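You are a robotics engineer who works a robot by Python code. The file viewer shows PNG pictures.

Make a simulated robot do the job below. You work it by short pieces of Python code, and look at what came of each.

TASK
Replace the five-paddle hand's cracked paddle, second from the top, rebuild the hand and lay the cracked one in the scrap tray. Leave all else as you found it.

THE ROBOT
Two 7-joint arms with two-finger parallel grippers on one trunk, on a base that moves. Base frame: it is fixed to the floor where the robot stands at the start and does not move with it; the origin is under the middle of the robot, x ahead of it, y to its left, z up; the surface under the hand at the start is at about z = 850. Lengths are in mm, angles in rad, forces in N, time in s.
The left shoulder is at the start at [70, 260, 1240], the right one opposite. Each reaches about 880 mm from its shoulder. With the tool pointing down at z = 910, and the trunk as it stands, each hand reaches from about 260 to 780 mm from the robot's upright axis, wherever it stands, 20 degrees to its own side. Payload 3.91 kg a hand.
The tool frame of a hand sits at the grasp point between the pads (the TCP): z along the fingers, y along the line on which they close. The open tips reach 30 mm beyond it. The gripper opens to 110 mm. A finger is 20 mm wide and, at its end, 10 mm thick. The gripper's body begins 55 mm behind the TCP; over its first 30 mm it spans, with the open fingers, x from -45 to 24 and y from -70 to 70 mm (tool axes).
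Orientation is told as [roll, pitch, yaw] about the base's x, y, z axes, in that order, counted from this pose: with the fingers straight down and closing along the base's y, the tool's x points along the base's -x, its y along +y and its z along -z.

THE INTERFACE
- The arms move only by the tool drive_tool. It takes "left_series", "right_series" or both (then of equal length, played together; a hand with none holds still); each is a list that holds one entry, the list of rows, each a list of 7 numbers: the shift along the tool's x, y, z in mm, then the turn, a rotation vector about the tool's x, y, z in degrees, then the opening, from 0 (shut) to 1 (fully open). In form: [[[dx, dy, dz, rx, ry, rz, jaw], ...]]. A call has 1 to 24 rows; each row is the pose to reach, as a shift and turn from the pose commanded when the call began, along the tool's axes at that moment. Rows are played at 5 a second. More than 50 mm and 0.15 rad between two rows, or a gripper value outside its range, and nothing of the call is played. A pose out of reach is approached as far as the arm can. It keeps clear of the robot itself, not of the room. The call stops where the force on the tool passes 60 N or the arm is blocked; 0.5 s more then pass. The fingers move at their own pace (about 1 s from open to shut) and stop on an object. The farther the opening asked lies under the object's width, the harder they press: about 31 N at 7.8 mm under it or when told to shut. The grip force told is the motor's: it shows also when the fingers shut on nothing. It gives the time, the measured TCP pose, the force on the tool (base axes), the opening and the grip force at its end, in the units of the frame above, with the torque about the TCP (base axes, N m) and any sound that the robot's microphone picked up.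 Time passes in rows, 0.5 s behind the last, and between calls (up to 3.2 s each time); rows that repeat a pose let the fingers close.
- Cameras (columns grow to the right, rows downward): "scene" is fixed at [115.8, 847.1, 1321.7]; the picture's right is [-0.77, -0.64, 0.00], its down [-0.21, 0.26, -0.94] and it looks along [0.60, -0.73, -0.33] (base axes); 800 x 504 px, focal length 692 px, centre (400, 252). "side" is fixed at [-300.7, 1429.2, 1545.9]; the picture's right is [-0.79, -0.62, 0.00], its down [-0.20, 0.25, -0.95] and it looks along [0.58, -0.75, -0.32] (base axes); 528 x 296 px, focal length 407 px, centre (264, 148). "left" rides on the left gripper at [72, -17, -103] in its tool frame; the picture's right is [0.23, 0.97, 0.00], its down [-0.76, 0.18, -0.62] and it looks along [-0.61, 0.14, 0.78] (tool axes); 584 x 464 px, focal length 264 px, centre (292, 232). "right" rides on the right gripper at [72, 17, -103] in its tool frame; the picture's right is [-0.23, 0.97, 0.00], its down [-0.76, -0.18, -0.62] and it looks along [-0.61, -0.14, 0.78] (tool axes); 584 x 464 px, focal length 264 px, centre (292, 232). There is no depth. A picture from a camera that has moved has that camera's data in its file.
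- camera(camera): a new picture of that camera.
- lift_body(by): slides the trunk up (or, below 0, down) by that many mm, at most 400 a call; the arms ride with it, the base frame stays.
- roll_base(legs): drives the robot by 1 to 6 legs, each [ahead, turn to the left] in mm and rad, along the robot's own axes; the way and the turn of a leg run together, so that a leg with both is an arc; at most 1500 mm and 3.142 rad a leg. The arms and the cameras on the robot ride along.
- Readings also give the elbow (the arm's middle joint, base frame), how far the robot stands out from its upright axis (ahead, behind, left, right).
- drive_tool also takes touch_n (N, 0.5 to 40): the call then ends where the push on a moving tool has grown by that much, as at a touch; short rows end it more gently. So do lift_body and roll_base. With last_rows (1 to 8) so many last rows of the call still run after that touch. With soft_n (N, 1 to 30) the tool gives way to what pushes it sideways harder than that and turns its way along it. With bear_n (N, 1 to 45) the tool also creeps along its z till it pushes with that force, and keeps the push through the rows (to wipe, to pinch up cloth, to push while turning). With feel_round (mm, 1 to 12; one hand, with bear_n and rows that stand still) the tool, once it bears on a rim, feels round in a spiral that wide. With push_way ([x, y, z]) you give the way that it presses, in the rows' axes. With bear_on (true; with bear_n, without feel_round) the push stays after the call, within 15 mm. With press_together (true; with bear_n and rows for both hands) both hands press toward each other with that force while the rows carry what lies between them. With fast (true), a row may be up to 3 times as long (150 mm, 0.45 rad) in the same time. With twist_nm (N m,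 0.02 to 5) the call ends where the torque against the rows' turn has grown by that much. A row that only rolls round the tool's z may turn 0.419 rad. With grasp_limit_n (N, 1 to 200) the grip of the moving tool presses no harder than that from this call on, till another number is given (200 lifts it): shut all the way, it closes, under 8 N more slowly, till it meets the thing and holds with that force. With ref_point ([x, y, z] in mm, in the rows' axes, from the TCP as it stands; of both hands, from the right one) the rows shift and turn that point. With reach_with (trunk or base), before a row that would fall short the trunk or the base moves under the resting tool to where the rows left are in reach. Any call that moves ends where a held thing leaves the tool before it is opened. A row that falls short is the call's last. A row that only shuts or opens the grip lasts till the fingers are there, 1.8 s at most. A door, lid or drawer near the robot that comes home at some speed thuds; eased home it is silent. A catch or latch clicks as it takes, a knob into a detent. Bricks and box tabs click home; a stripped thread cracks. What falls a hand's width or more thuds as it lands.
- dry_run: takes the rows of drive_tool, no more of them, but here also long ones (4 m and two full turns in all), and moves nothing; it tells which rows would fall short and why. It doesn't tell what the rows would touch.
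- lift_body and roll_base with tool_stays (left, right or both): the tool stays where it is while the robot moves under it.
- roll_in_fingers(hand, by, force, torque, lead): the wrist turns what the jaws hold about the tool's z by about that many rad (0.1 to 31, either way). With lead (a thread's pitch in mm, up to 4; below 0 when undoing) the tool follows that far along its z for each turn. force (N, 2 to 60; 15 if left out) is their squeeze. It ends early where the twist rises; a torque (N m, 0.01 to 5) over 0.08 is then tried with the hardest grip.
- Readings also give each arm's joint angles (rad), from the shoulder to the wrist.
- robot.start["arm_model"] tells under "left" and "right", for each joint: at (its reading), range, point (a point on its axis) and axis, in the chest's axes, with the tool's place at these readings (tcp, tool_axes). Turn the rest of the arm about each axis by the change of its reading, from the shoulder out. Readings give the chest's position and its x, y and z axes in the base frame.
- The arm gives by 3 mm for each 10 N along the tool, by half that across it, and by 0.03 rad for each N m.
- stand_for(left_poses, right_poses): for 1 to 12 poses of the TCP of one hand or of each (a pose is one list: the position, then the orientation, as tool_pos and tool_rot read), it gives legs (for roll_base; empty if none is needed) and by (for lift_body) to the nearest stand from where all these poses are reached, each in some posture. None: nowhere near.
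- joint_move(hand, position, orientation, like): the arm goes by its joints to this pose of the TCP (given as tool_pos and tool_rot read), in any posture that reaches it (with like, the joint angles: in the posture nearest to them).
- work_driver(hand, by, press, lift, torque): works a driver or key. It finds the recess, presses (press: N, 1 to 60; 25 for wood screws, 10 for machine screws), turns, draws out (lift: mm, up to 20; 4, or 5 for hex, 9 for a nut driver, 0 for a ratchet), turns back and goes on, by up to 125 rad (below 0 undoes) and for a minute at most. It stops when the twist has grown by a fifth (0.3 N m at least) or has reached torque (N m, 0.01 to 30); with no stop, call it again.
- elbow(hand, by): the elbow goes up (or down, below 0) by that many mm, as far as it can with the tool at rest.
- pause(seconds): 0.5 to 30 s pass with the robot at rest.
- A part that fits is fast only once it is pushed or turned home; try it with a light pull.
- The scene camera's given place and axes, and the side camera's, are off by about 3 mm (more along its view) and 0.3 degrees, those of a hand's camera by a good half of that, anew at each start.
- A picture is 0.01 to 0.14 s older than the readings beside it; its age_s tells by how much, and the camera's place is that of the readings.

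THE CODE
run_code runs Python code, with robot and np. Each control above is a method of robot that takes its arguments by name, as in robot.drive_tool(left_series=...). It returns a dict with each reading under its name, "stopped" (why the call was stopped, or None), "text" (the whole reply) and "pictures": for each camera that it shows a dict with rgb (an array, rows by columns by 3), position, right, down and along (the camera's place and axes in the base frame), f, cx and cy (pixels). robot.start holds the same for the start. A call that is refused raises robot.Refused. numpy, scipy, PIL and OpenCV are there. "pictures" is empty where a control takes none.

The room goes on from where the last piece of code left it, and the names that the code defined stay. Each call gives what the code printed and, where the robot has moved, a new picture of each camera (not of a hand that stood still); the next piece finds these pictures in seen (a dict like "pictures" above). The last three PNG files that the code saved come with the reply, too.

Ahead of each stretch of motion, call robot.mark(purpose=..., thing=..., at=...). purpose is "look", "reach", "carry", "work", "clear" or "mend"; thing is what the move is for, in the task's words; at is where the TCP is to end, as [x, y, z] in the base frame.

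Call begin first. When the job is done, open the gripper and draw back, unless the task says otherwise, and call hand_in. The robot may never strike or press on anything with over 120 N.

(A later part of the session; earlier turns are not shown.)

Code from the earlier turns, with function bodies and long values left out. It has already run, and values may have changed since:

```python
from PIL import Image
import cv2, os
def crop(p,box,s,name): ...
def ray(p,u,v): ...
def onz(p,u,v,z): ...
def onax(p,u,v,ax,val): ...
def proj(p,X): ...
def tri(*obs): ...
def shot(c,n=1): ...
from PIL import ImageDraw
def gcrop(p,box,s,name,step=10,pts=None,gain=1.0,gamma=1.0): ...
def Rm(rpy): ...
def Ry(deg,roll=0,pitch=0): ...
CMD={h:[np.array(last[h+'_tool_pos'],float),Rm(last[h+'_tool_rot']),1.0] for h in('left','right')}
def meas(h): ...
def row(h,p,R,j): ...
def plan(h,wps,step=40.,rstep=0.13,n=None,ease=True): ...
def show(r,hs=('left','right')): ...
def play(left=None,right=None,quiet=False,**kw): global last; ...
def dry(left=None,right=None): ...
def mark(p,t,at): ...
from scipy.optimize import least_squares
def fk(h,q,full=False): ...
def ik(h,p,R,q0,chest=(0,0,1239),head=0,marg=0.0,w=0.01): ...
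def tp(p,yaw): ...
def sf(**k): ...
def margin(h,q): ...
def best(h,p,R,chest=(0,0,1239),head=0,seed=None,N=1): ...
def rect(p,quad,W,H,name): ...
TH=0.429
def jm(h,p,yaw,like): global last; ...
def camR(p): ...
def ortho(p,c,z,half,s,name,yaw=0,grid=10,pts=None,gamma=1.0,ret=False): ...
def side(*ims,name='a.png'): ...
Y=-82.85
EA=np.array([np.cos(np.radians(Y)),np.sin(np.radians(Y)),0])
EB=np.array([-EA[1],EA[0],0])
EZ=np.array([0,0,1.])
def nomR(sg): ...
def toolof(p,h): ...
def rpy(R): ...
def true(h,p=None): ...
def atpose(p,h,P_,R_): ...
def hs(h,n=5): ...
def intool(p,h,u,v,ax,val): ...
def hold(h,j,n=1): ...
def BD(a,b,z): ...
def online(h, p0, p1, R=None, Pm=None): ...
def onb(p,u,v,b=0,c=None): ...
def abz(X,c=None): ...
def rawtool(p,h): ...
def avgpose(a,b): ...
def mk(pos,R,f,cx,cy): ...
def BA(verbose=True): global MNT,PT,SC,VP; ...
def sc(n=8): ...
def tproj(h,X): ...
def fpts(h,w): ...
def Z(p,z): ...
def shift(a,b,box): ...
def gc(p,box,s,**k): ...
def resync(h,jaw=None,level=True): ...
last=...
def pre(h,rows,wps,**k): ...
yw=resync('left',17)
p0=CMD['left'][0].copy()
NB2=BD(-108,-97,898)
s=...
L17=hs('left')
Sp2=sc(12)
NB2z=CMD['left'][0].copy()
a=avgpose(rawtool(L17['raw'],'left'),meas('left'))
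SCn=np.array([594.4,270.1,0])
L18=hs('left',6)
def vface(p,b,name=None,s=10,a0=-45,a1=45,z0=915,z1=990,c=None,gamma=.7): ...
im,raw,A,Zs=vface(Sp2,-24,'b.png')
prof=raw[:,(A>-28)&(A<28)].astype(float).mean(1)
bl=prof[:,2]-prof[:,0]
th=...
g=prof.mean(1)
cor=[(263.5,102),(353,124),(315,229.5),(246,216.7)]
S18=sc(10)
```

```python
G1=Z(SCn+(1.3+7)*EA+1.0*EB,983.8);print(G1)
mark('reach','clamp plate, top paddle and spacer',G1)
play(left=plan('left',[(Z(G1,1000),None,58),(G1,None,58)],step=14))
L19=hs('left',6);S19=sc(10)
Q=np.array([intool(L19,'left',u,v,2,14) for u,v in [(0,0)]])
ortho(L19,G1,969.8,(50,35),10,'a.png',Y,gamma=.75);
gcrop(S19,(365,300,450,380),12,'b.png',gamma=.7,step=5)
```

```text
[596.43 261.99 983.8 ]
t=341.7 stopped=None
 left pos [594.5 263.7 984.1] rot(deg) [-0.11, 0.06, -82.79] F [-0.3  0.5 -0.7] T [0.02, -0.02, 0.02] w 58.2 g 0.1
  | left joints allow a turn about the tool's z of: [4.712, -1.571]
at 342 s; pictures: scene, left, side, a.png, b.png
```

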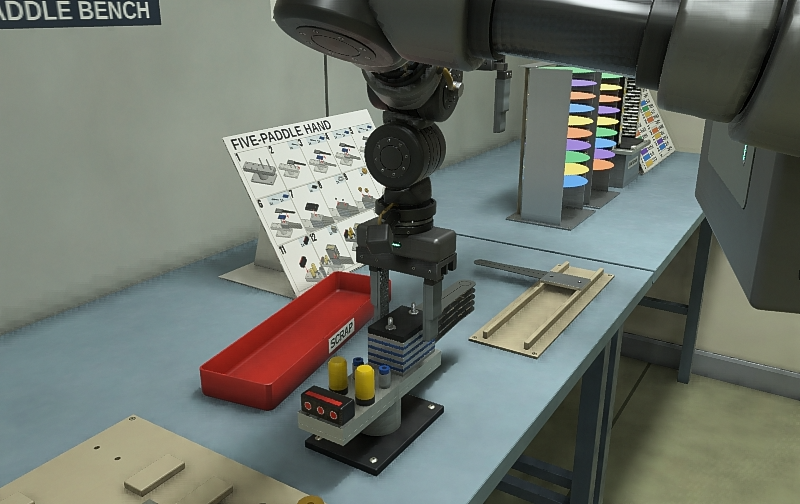

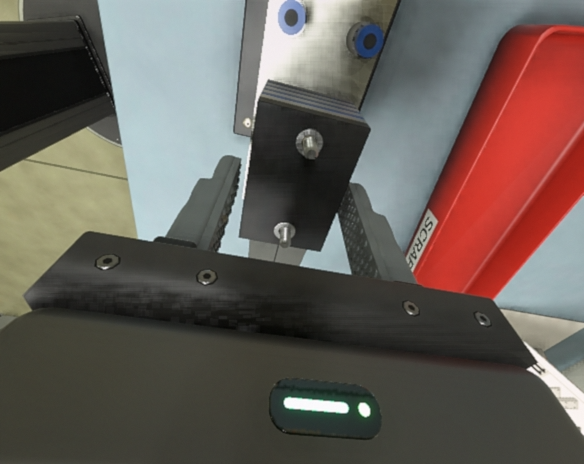

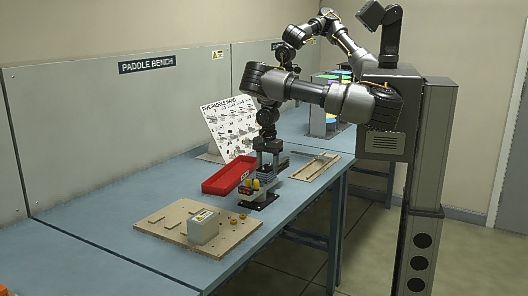

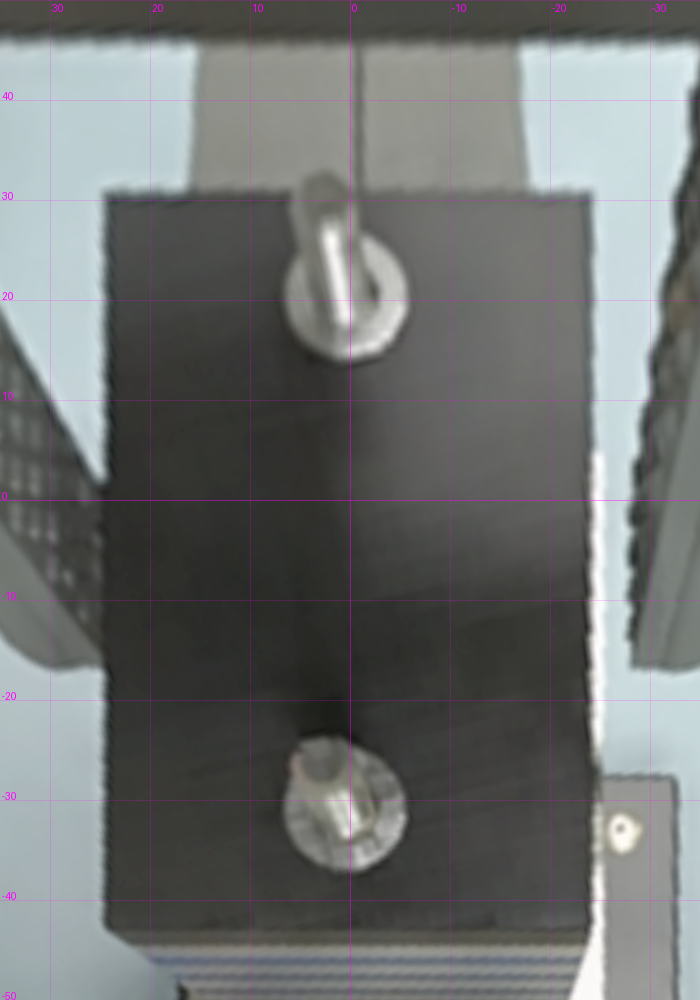

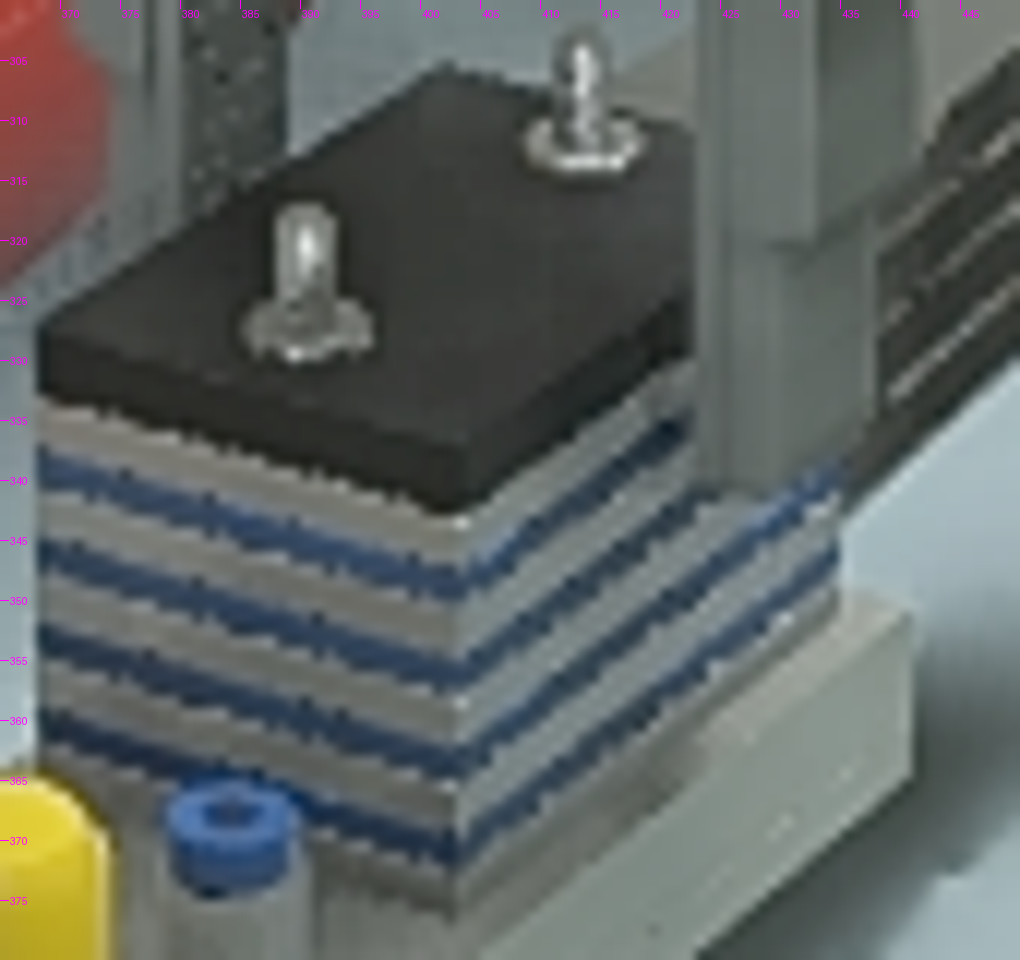

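```python
i1=vface(S19,-25,s=14,a0=-25,a1=30,z0=930,z1=975)[0];i2=vface(S19,-25-4.75,s=14,a0=-25,a1=30,z0=930,z1=975)[0]
side(i1,i2)
def blue(p,b,a0,a1):
    im,raw,A,Zs=vface(p,b);prof=raw[:,(A>a0)&(A<a1)].astype(float).mean(1);bl=prof[:,2]-prof[:,0];m=(Zs>921)&(Zs<960)
    th=(np.percentile(bl[m],10)+np.percentile(bl[m],90))/2;return Zs[1:][np.diff((bl>th).astype(int))!=0]
print(blue(S19,-25,-30,0))
# rear face of the finger: plane a = const, from the scene
for uv in [(422.8,340.3),(424,340.8),(427,341.5)]:
    o,d=ray(S19,*uv);X=o+d*((-29.75-(o-Z(SCn,0))@EB)/(d@EB));print(abz(X,Z(SCn,0)))
side(gc(S19,(412,325,442,350),30,gamma=.7,step=5),name='b.png')
```

```text
[957.15 952.95 947.95 942.95 939.25 933.35 929.35 924.85]
[ -0.62 -29.75 952.47]
[  2.21 -29.75 950.61]
[  9.34 -29.75 946.65]
at 342 s; pictures: a.png, b.png
```

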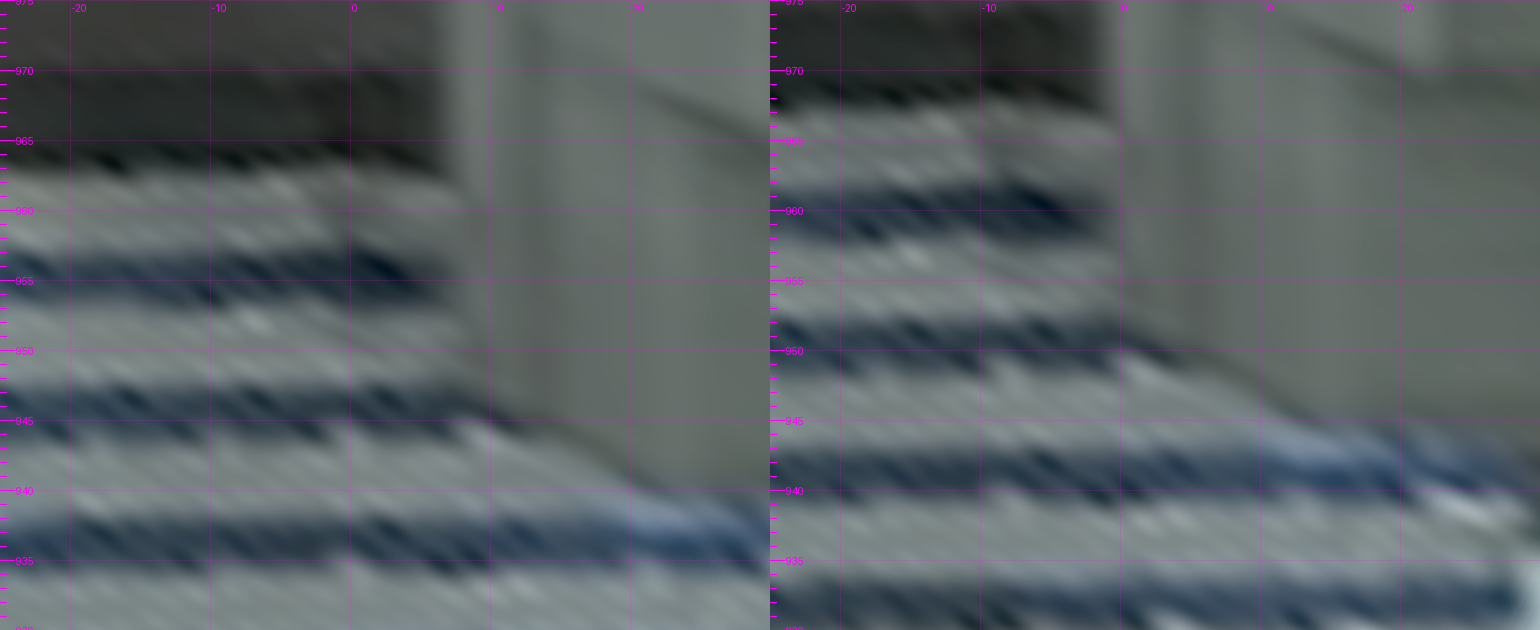

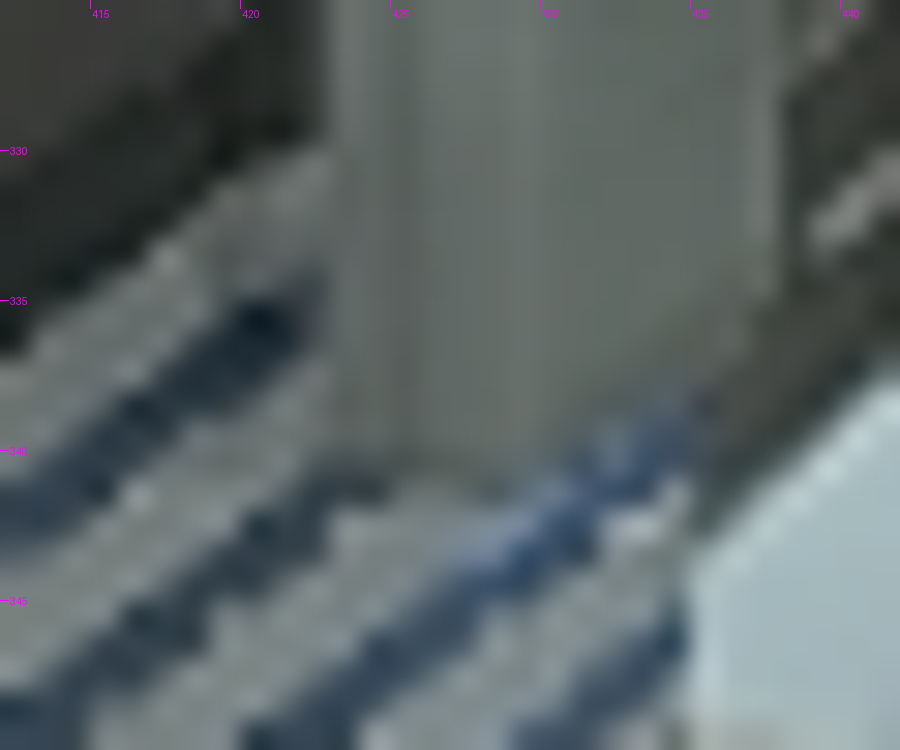

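```python
# stack frame from the scene picture: near rear vertical edge u=402.9, far rear edge u=367.7, near front edge 436
def fit():
    def f(x):
        c=Z(SCn,0)+x[0]*EA+x[1]*EB
        P3=lambda a,b,z:c+a*EA+b*EB+z*EZ
        return [proj(SC,P3(-37,-24.35,965))[0]-402.9,proj(SC,P3(-37,24.35,965))[0]-367.8,proj(SC,P3(37,-24.35,965))[0]-436,proj(SC,P3(-25,0,984))[0]-390.3,proj(SC,P3(25,0,984))[0]-413.4,(x[1]+.65)*3]
    return least_squares(f,[0,0])
s=fit();print(s.x,s.fun);c=Z(SCn,0)+s.x[0]*EA+s.x[1]*EB
for zt in (952,953,954,955):
    print(zt,'near inner rear',proj(SC,c+(6-9.5)*EA-29.2*EB+zt*EZ),'far inner front',proj(SC,c+(6+9.5)*EA+29*EB+(zt+20)*EZ),'near outer front',proj(SC,c+(6+8)*EA-38.5*EB+zt*EZ),'near outer rear',proj(SC,c+(6-8)*EA-38.5*EB+zt*EZ))
side(gc(S19,(372,295,395,325),25,gamma=.7,step=5),gc(S19,(415,320,442,350),25,gamma=.7,step=5))
```

```text
[-0.2  -0.66] [ 0.    0.06 -0.66  0.51 -0.01 -0.02]
952 near inner rear [421.55 341.65] far inner front [389.22 309.41] near outer front [435.8  337.97] near outer rear [429.01 343.14]
953 near inner rear [421.56 340.89] far inner front [389.22 308.66] near outer front [435.82 337.22] near outer rear [429.02 342.37]
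954 near inner rear [421.57 340.12] far inner front [389.22 307.92] near outer front [435.83 336.46] near outer rear [429.04 341.61]
955 near inner rear [421.59 339.36] far inner front [389.22 307.18] near outer front [435.85 335.7 ] near outer rear [429.05 340.84]
at 342 s; pictures: a.png
```

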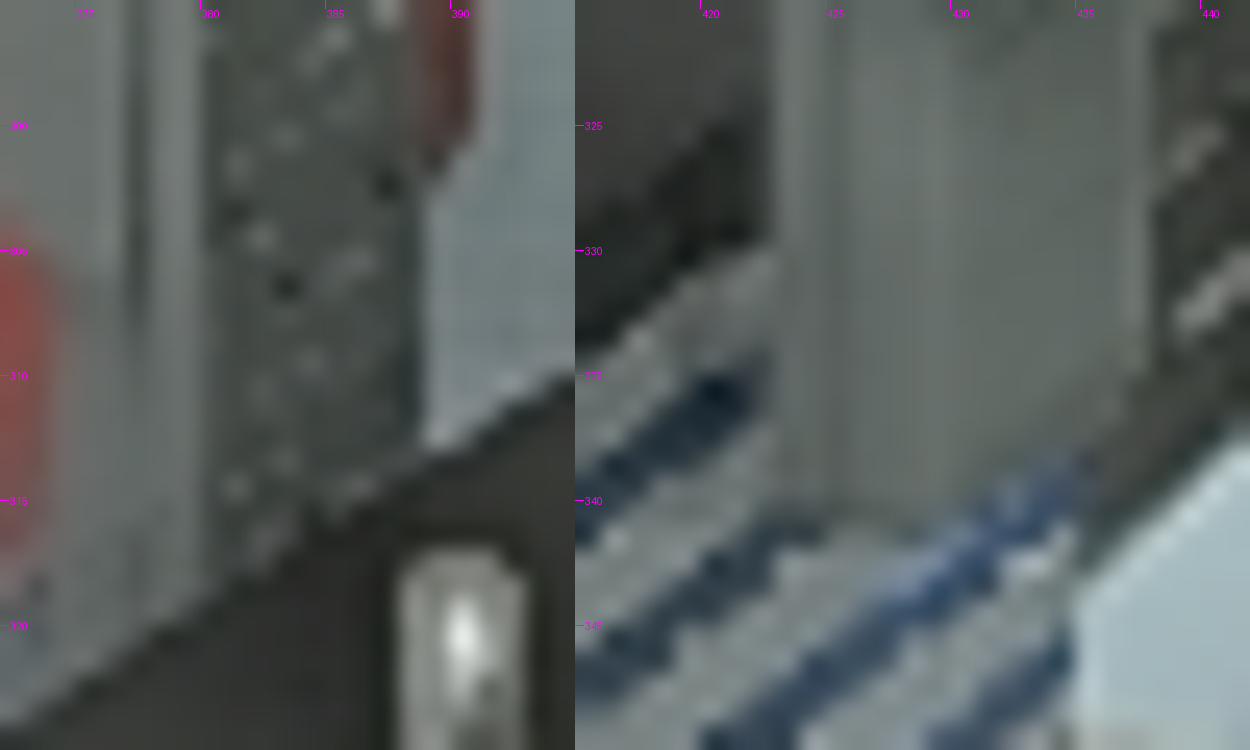

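```python
G1=G1+[0,0,.5]
play(left=[(G1,Ry(Y),38/110)]*3)
L20=hs('left',6);S20=sc(10)
mark('carry','clamp plate, top paddle and spacer',G1+[0,0,42])
r=play(left=[(G1+[0,0,z],Ry(Y),38/110) for z in (2,5,8)],touch_n=15)
L21=hs('left',6);S21=sc(10)
side(gc(S20,(360,285,480,385),6,gamma=.7),gc(S21,(360,285,480,385),6,gamma=.7))
side(gc(L20,(230,70,380,270),4.5,gamma=.7),gc(L21,(230,70,380,270),4.5,gamma=.7),name='b.png')
```

```text
t=343.4 stopped=None
 left pos [593.8 262.2 984.7] rot(deg) [0.06, -0.17, -82.91] F [-0.2 -1.  -0.3] T [0.0, -0.01, 0.03] w 49.8 g 31.5
  | left joints allow a turn about the tool's z of: [4.712, -1.571]
t=345.1 stopped=None
 left pos [594.7 262.2 994.1] rot(deg) [0.17, -0.17, -82.91] F [ 1.3  0.4 -1.8] T [0.05, -0.04, -0.04] w 49.8 g 30.9
  | left joints allow a turn about the tool's z of: [4.712, -1.571]
at 345 s; pictures: scene, left, side, a.png, b.png
```

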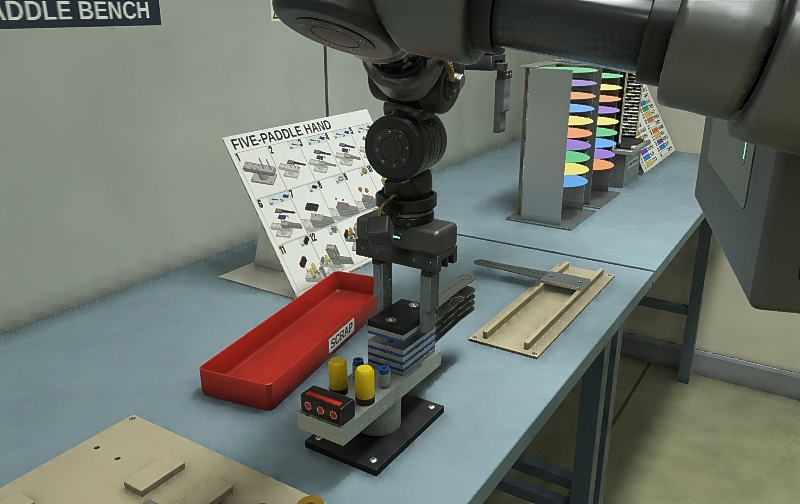

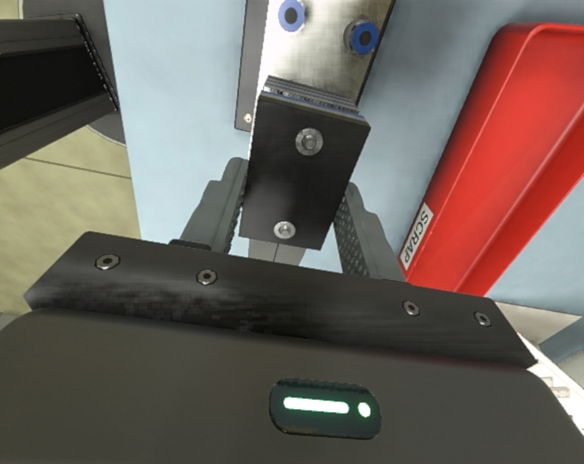

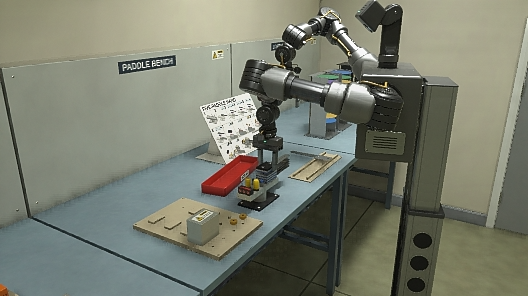

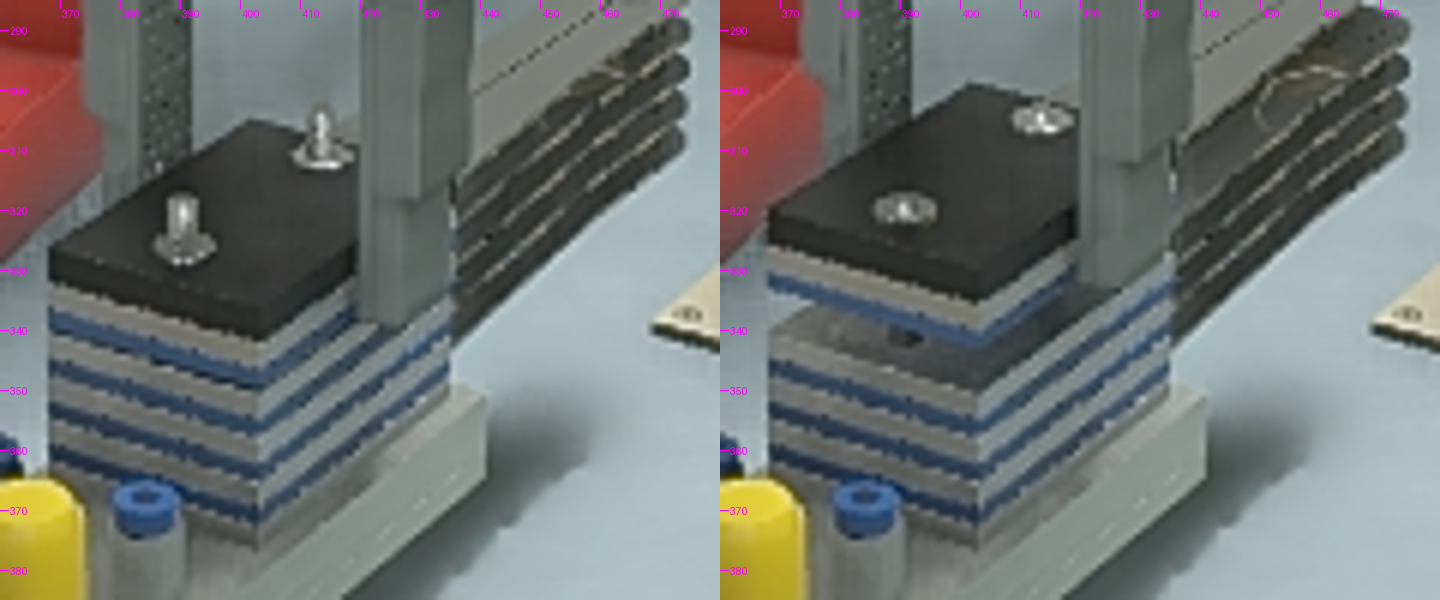

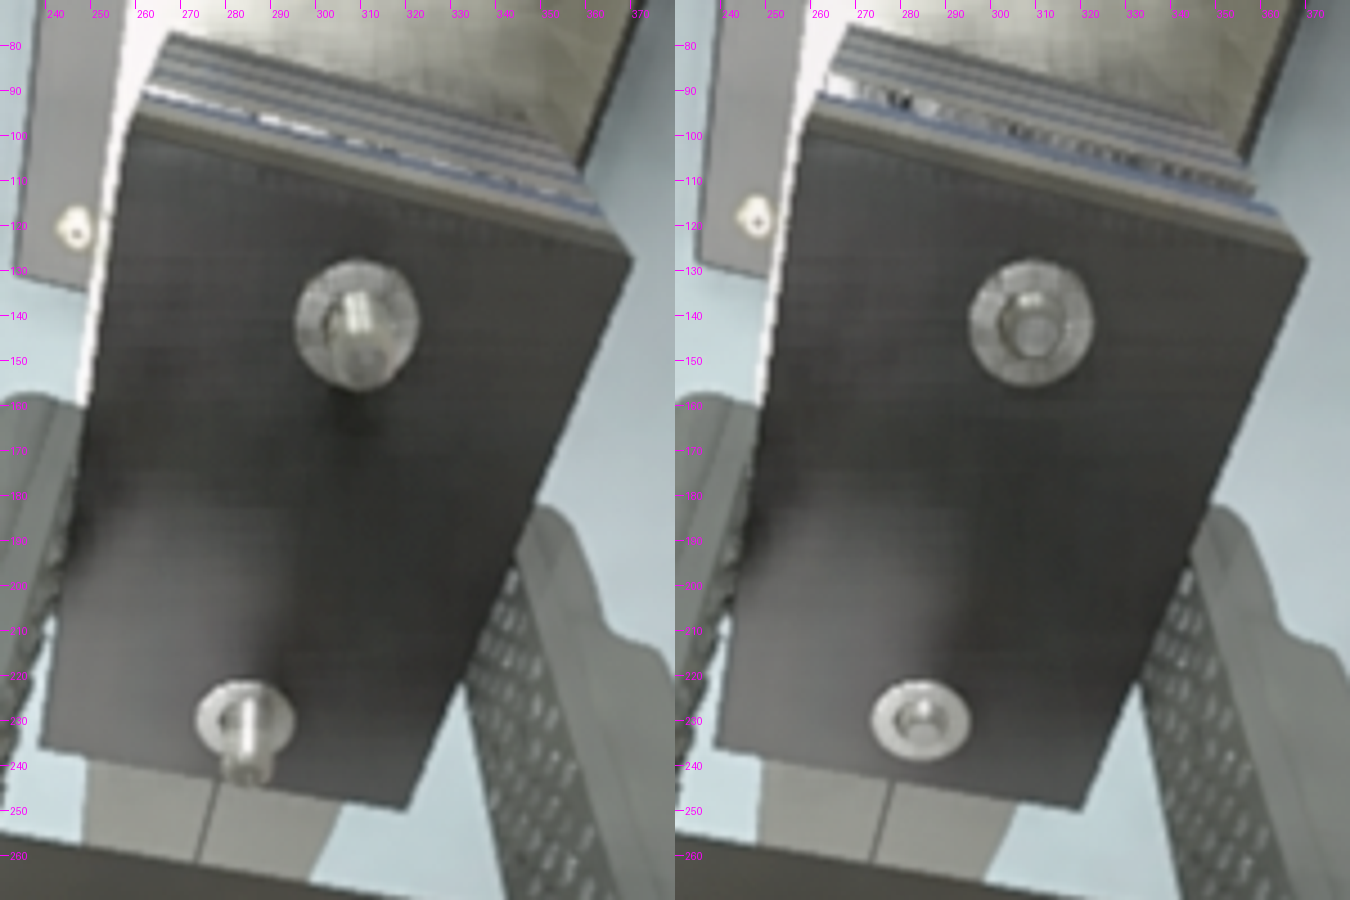

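```python
r=play(left=[(G1+[0,0,z],Ry(Y),38/110) for z in (11,15,20,25,29,32,33)])
L22=hs('left',8);S22=sc(10);true('left')
side(gc(S22,(360,265,480,385),6,gamma=.7),gc(L22,(230,0,400,270),3.5,gamma=.7))
```

```text
t=346.9 stopped=None
 left pos [ 594.2  263.5 1017.4] rot(deg) [0.06, -0.17, -82.91] F [-0.1  0.  -2.8] T [0.04, 0.0, 0.0] w 49.8 g 30.5
  | left joints allow a turn about the tool's z of: [4.712, -1.571]
left cam-derived [ 592.99  265.62 1017.3 ] [  0.07   0.11 -83.07]  cmd [ 596.43  261.99 1017.3 ] [  0.     0.   -82.85]
at 347 s; pictures: scene, left, side, a.png
```

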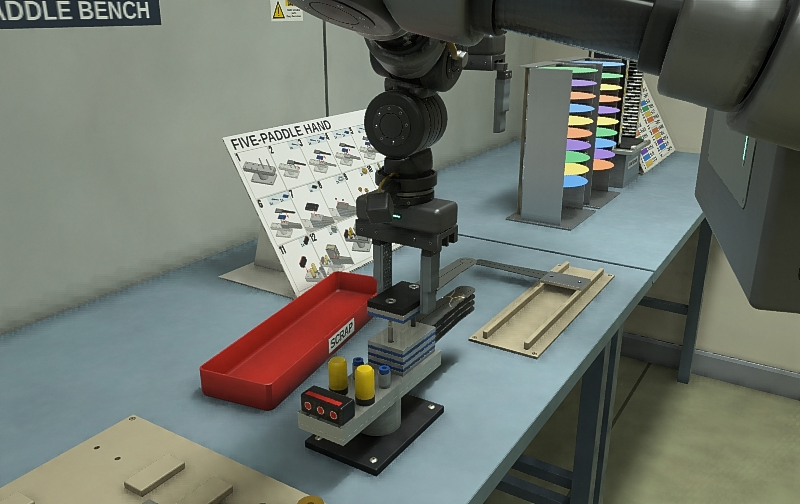

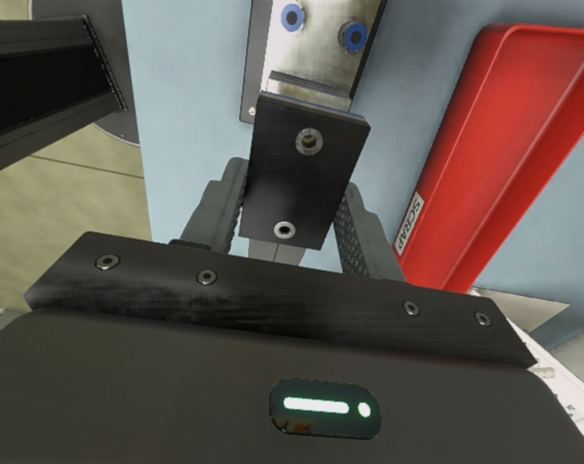

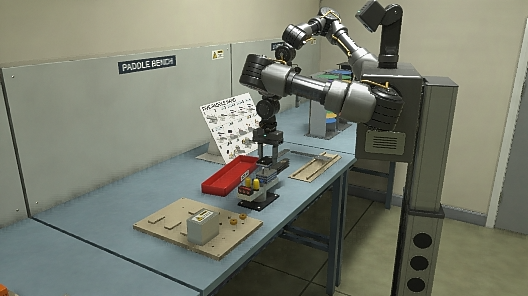

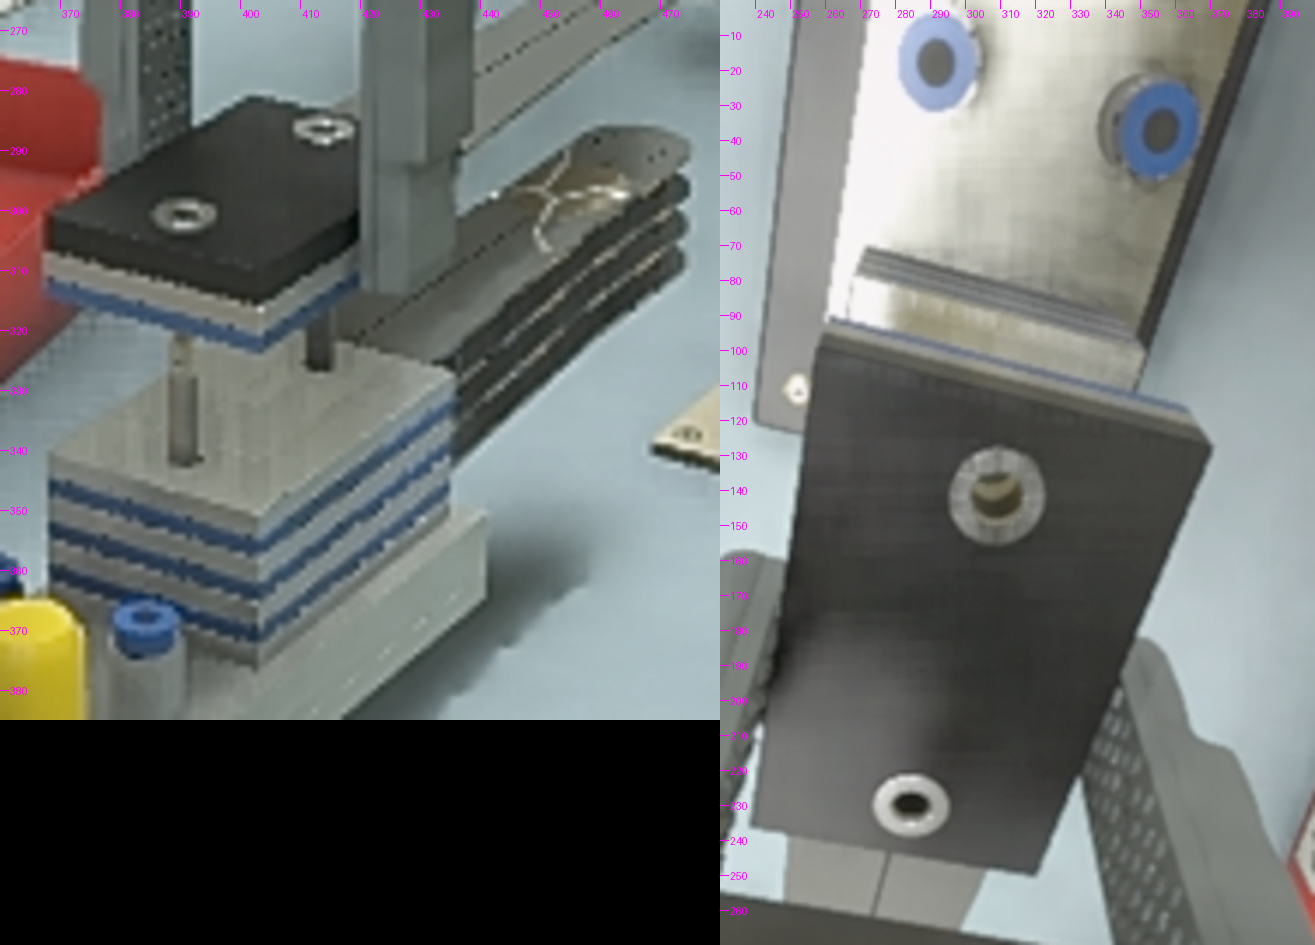

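```python
HL=G1-285*EA+[0,0,62];print(HL)
YR=Y+180
GR0=Z(SCn+7*EA,1018)
sl=plan('left',[(G1+[0,0,50]-12*EA,None,None),(G1-110*EA+[0,0,62],None,None),(HL,None,None)],step=26)
sr=plan('right',[([660,90,1140],Ry(YR),85),(GR0+40*EA+[0,0,45],None,60),(GR0,None,58)],step=26)
print(len(sl),len(sr))
sr=[(CMD['right'][0].copy(),CMD['right'][1],1.0)]*3+sr
dry(left=sl+[sl[-1]]*(len(sr)-len(sl)),right=sr)
for p in ([615,-203,900],[603,-110,900],[835,215,895]): print(p,best('right',p,Ry(187 if p[1]<0 else 105),last['chest position'],TH,[1.3,1,-2,2.2,-1.1,-.4,0])[0][:3])
```

```text
[ 560.95  544.77 1046.3 ]
13 14
every row is in reach
[615, -203, 900] (np.float64(0.0), np.float64(0.2), array([ 1.29,  1.38, -1.8 ,  2.31, -1.22, -0.37, -0.39]))
[603, -110, 900] (np.float64(0.0), np.float64(0.13), array([ 1.51,  1.02, -2.09,  2.38, -1.18, -0.43,  0.02]))
[835, 215, 895] (np.float64(0.0), np.float64(0.33), array([ 1.5 ,  0.02, -2.11,  0.72, -1.14,  0.34,  0.96]))
at 347 s; pictures: scene, side
```

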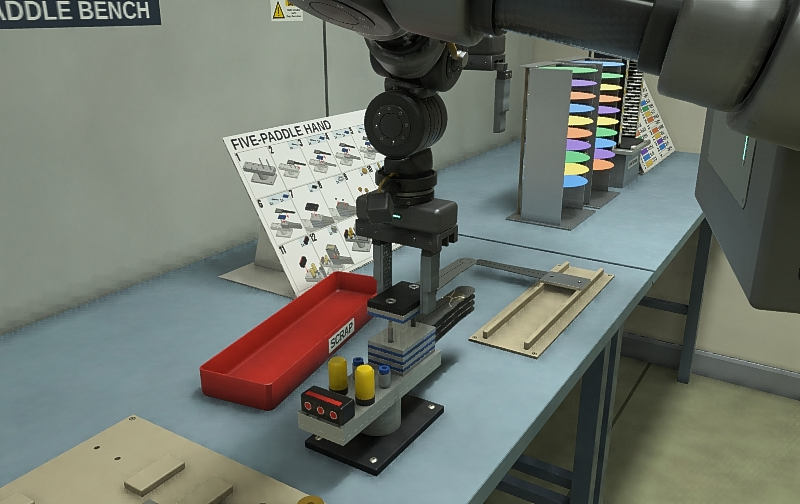

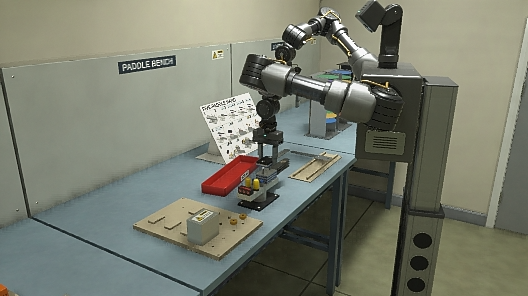

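```python
mark('reach','cracked paddle',GR0)
play(left=sl,right=sr)
R23=hs('right',6);L23=hs('left',6);S23=sc(10);true('right')
side(gc(R23,(220,60,370,270),5),gc(L23,(230,70,380,270),4.5,gamma=.7))
```

```text
t=351.1 stopped=None
 left pos [ 560.9  545.4 1044.3] rot(deg) [0.06, -0.17, -82.91] F [ 0.4  0.4 -2.7] T [0.01, 0.0, -0.01] w 49.8 g 30.6
 right pos [ 595.4  263.4 1015.9] rot(deg) [0.11, 0.34, 97.06] F [-0.1 -0.4 -0.4] T [0.0, -0.01, -0.03] w 57.8 g 0.0
  | left joints allow a turn about the tool's z of: [3.84, -2.094]
  | right joints allow a turn about the tool's z of: [0.873, -5.236]
right cam-derived [ 596.64  261.15 1018.29] [-0.19  0.27 96.81]  cmd [ 595.27  263.15 1018.  ] [ 0.    0.   97.15]
at 351 s; pictures: scene, right, left, side, a.png
```

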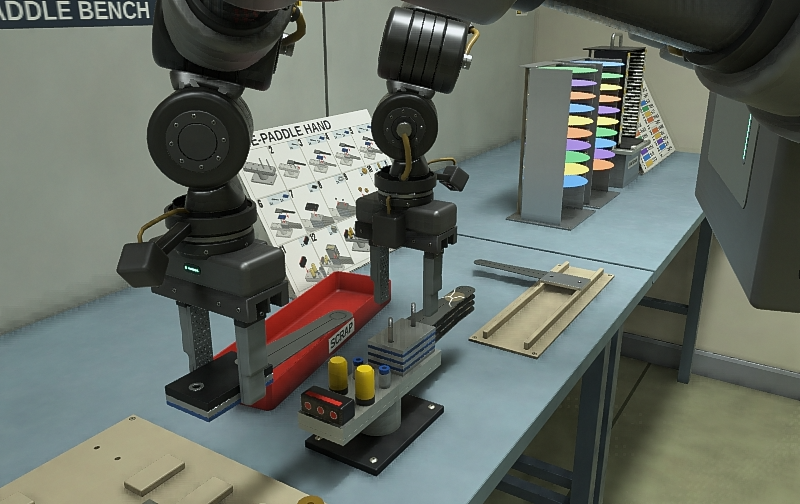

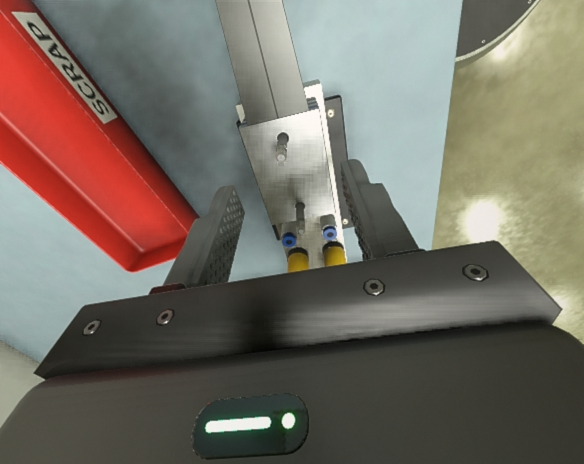

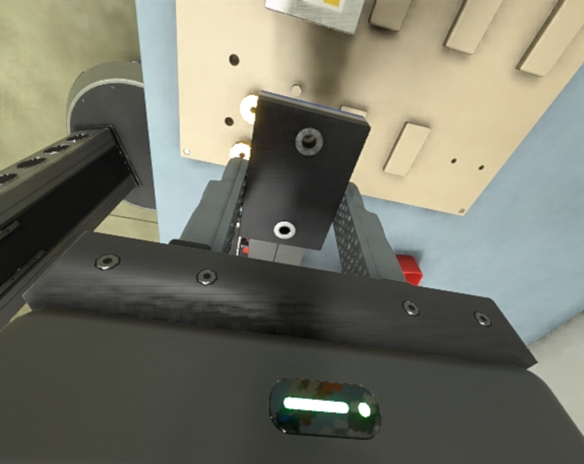

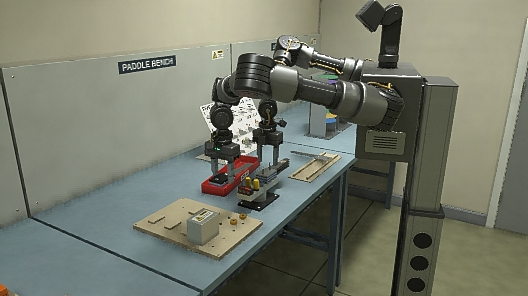

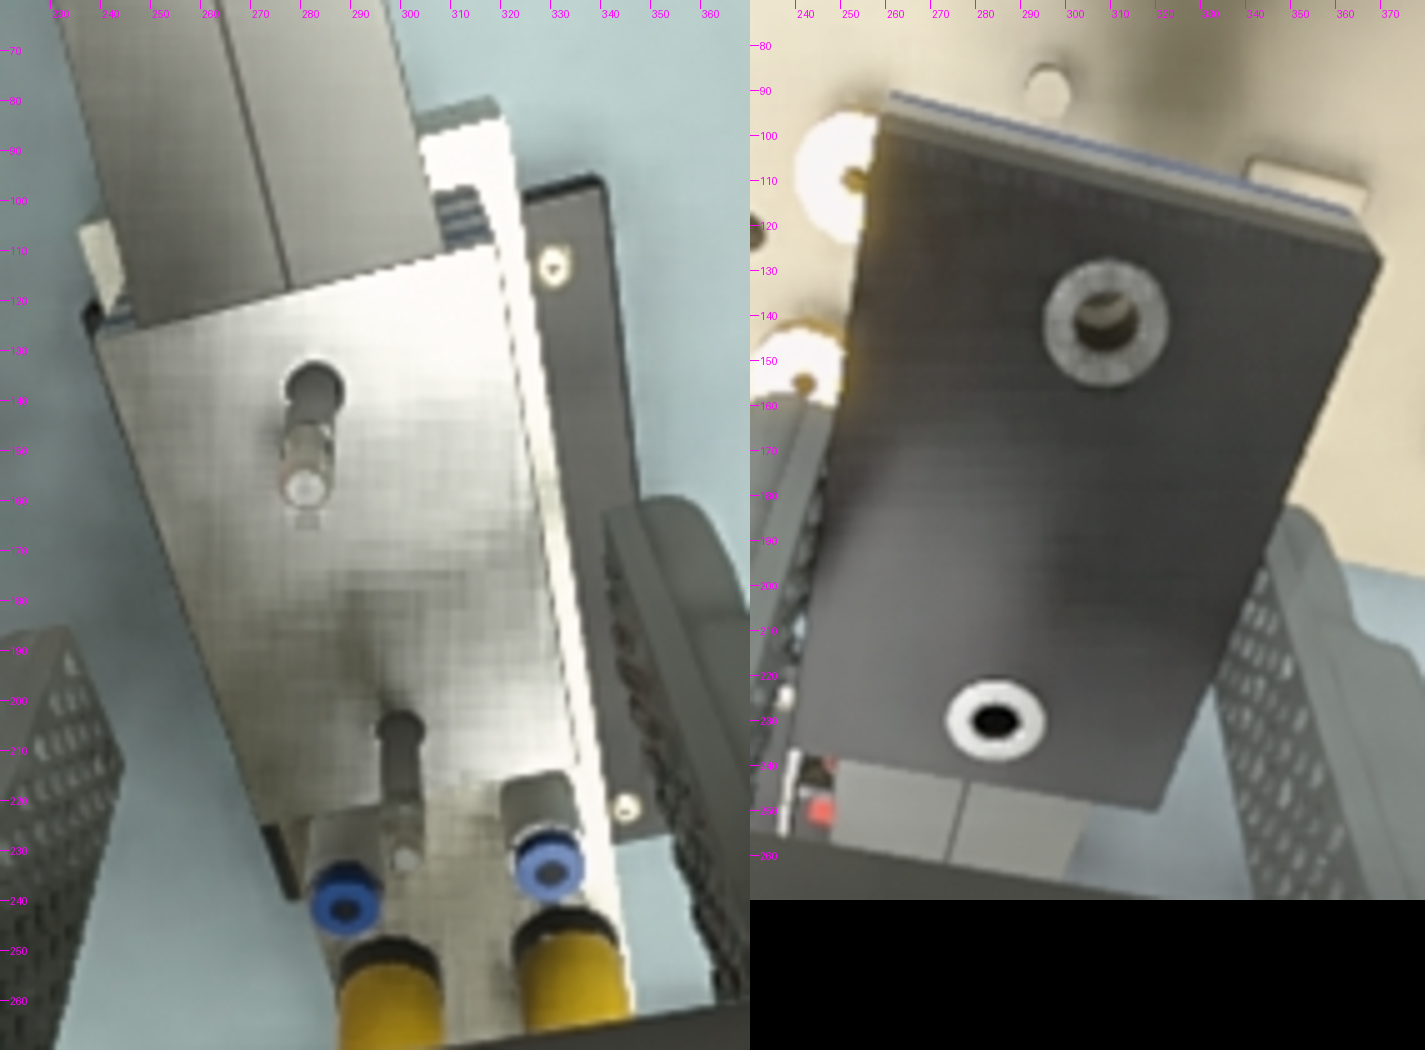

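```python
for zt in (64,65,66):
    Q=np.array([intool(R23,'right',u,v,2,zt) for u,v in [(239,128),(319,109),(271.5,225),(282.8,138.2),(300,206.2)]])
    pins=np.array([intool(R23,'right',u,v,2,zt-31) for u,v in[(281,157.7),(301,231.5)]])
    print(zt,np.round(Q[:,:2],2).tolist(),np.round(pins[:,:2],2).tolist())
ortho(R23,GR0,952.8,(55,35),11,'a.png',Y,gamma=1.2);
gcrop(S23,(360,280,450,380),10,'b.png',gamma=.7,pts=proj(SC,[CMD['right'][0]+Ry(YR)@np.array([x,y*29.1,30]) for x in(9.5,-9.5) for y in(1,-1)]))
```

```text
64 [[29.15, -24.55], [28.87, 24.37], [-46.05, -25.3], [17.23, -0.24], [-34.08, -0.12]] [[17.63, -0.33], [-33.33, -0.14]]
65 [[28.9, -24.81], [28.61, 24.41], [-46.76, -25.56], [16.9, -0.35], [-34.72, -0.23]] [[17.23, -0.46], [-34.11, -0.28]]
66 [[28.64, -25.07], [28.36, 24.45], [-47.47, -25.82], [16.57, -0.45], [-35.36, -0.34]] [[16.83, -0.6], [-34.89, -0.41]]
at 351 s; pictures: a.png, b.png
```

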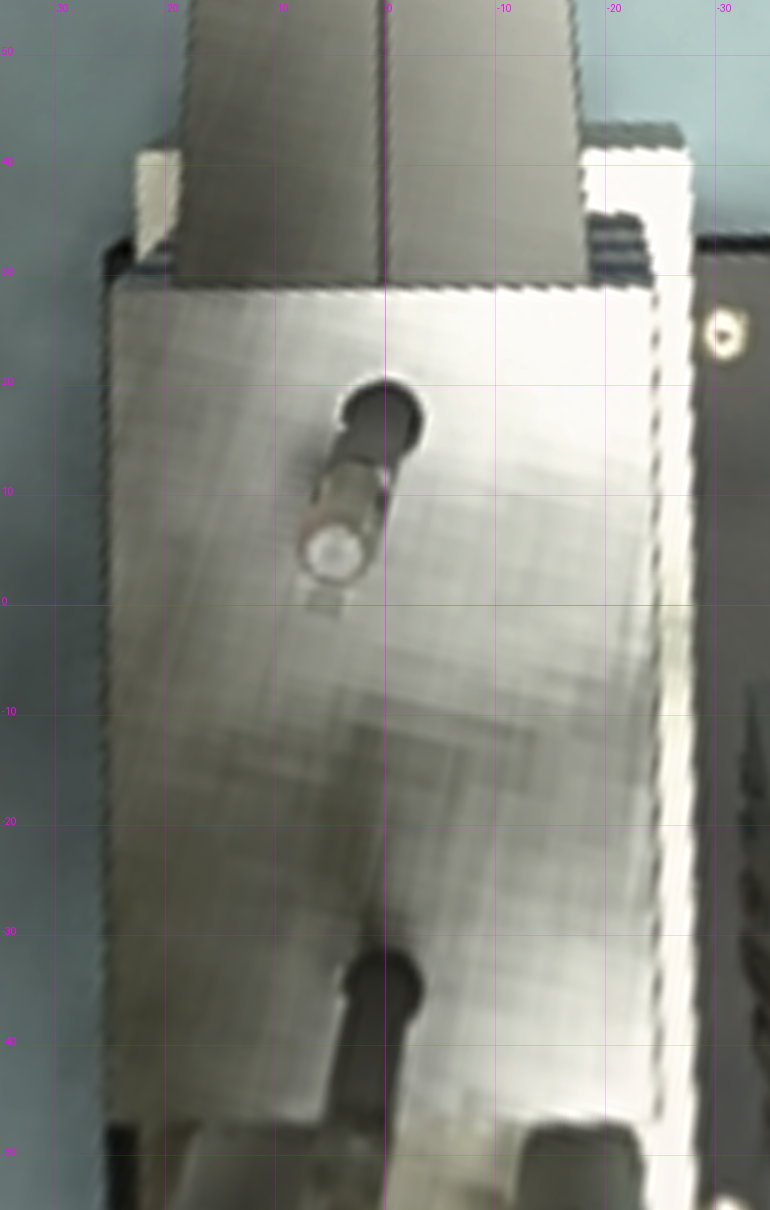

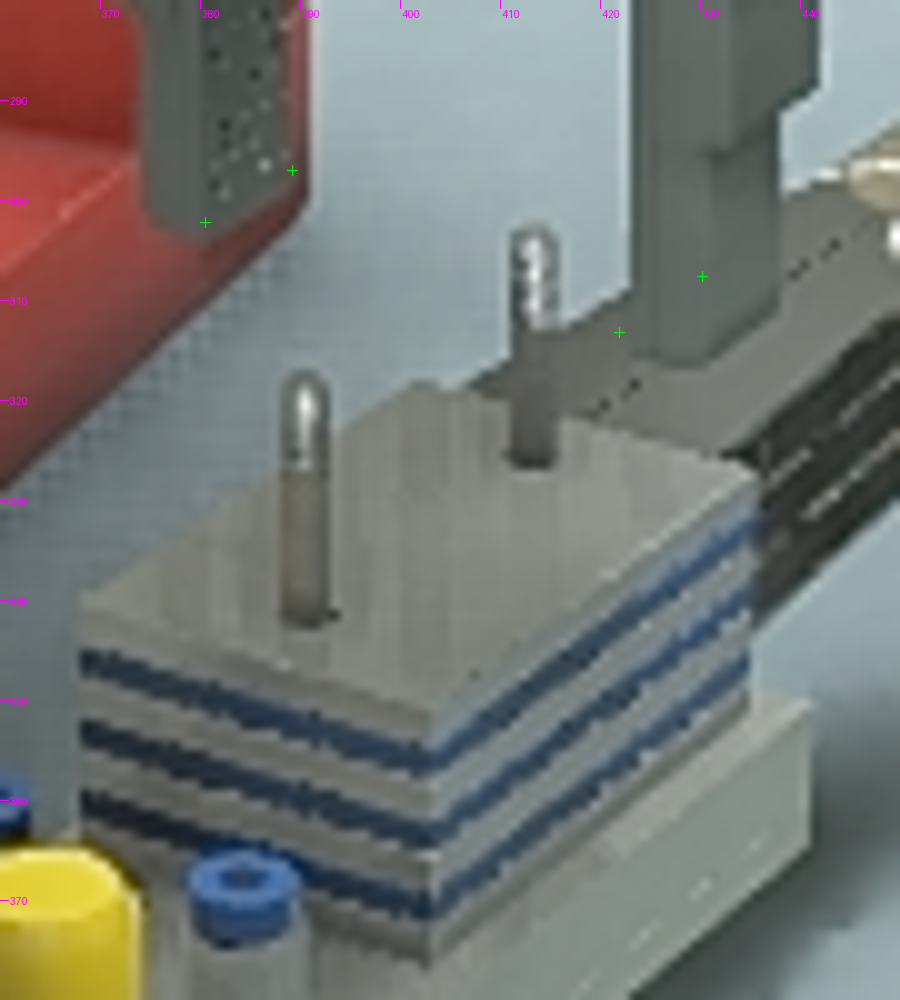

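```python
CMD['right'][0]=CMD['right'][0]+[0,0,-2.0];CMD['right'][1]=Ry(97.05,0,.25)
GR=Z(GR0+.2*EB,979.0)
mark('reach','cracked paddle',GR)
play(right=plan('right',[(GR,Ry(YR),56)],step=14))
R24=hs('right',6);S24=sc(10)
ortho(R24,GR,953,(55,35),9,'a.png',Y,gamma=1.0)
gcrop(S24,(400,320,445,360),22,'b.png',gamma=.7,step=5,pts=proj(SC,[c+(8-9.5)*EA-28.1*EB+z*EZ for z in (947.7,953)]+[c+(8-8)*EA-37.4*EB+z*EZ for z in (947.7,953)]))
```

```text
t=352.4 stopped=None
 right pos [595.5 261.8 979.3] rot(deg) [0.34, 0.06, 97.29] F [ 0.9  0.4 -0.6] T [0.01, 0.01, -0.01] w 56.0 g 0.1
  | right joints allow a turn about the tool's z of: [1.047, -5.236]
at 352 s; pictures: scene, right, side, a.png, b.png
```

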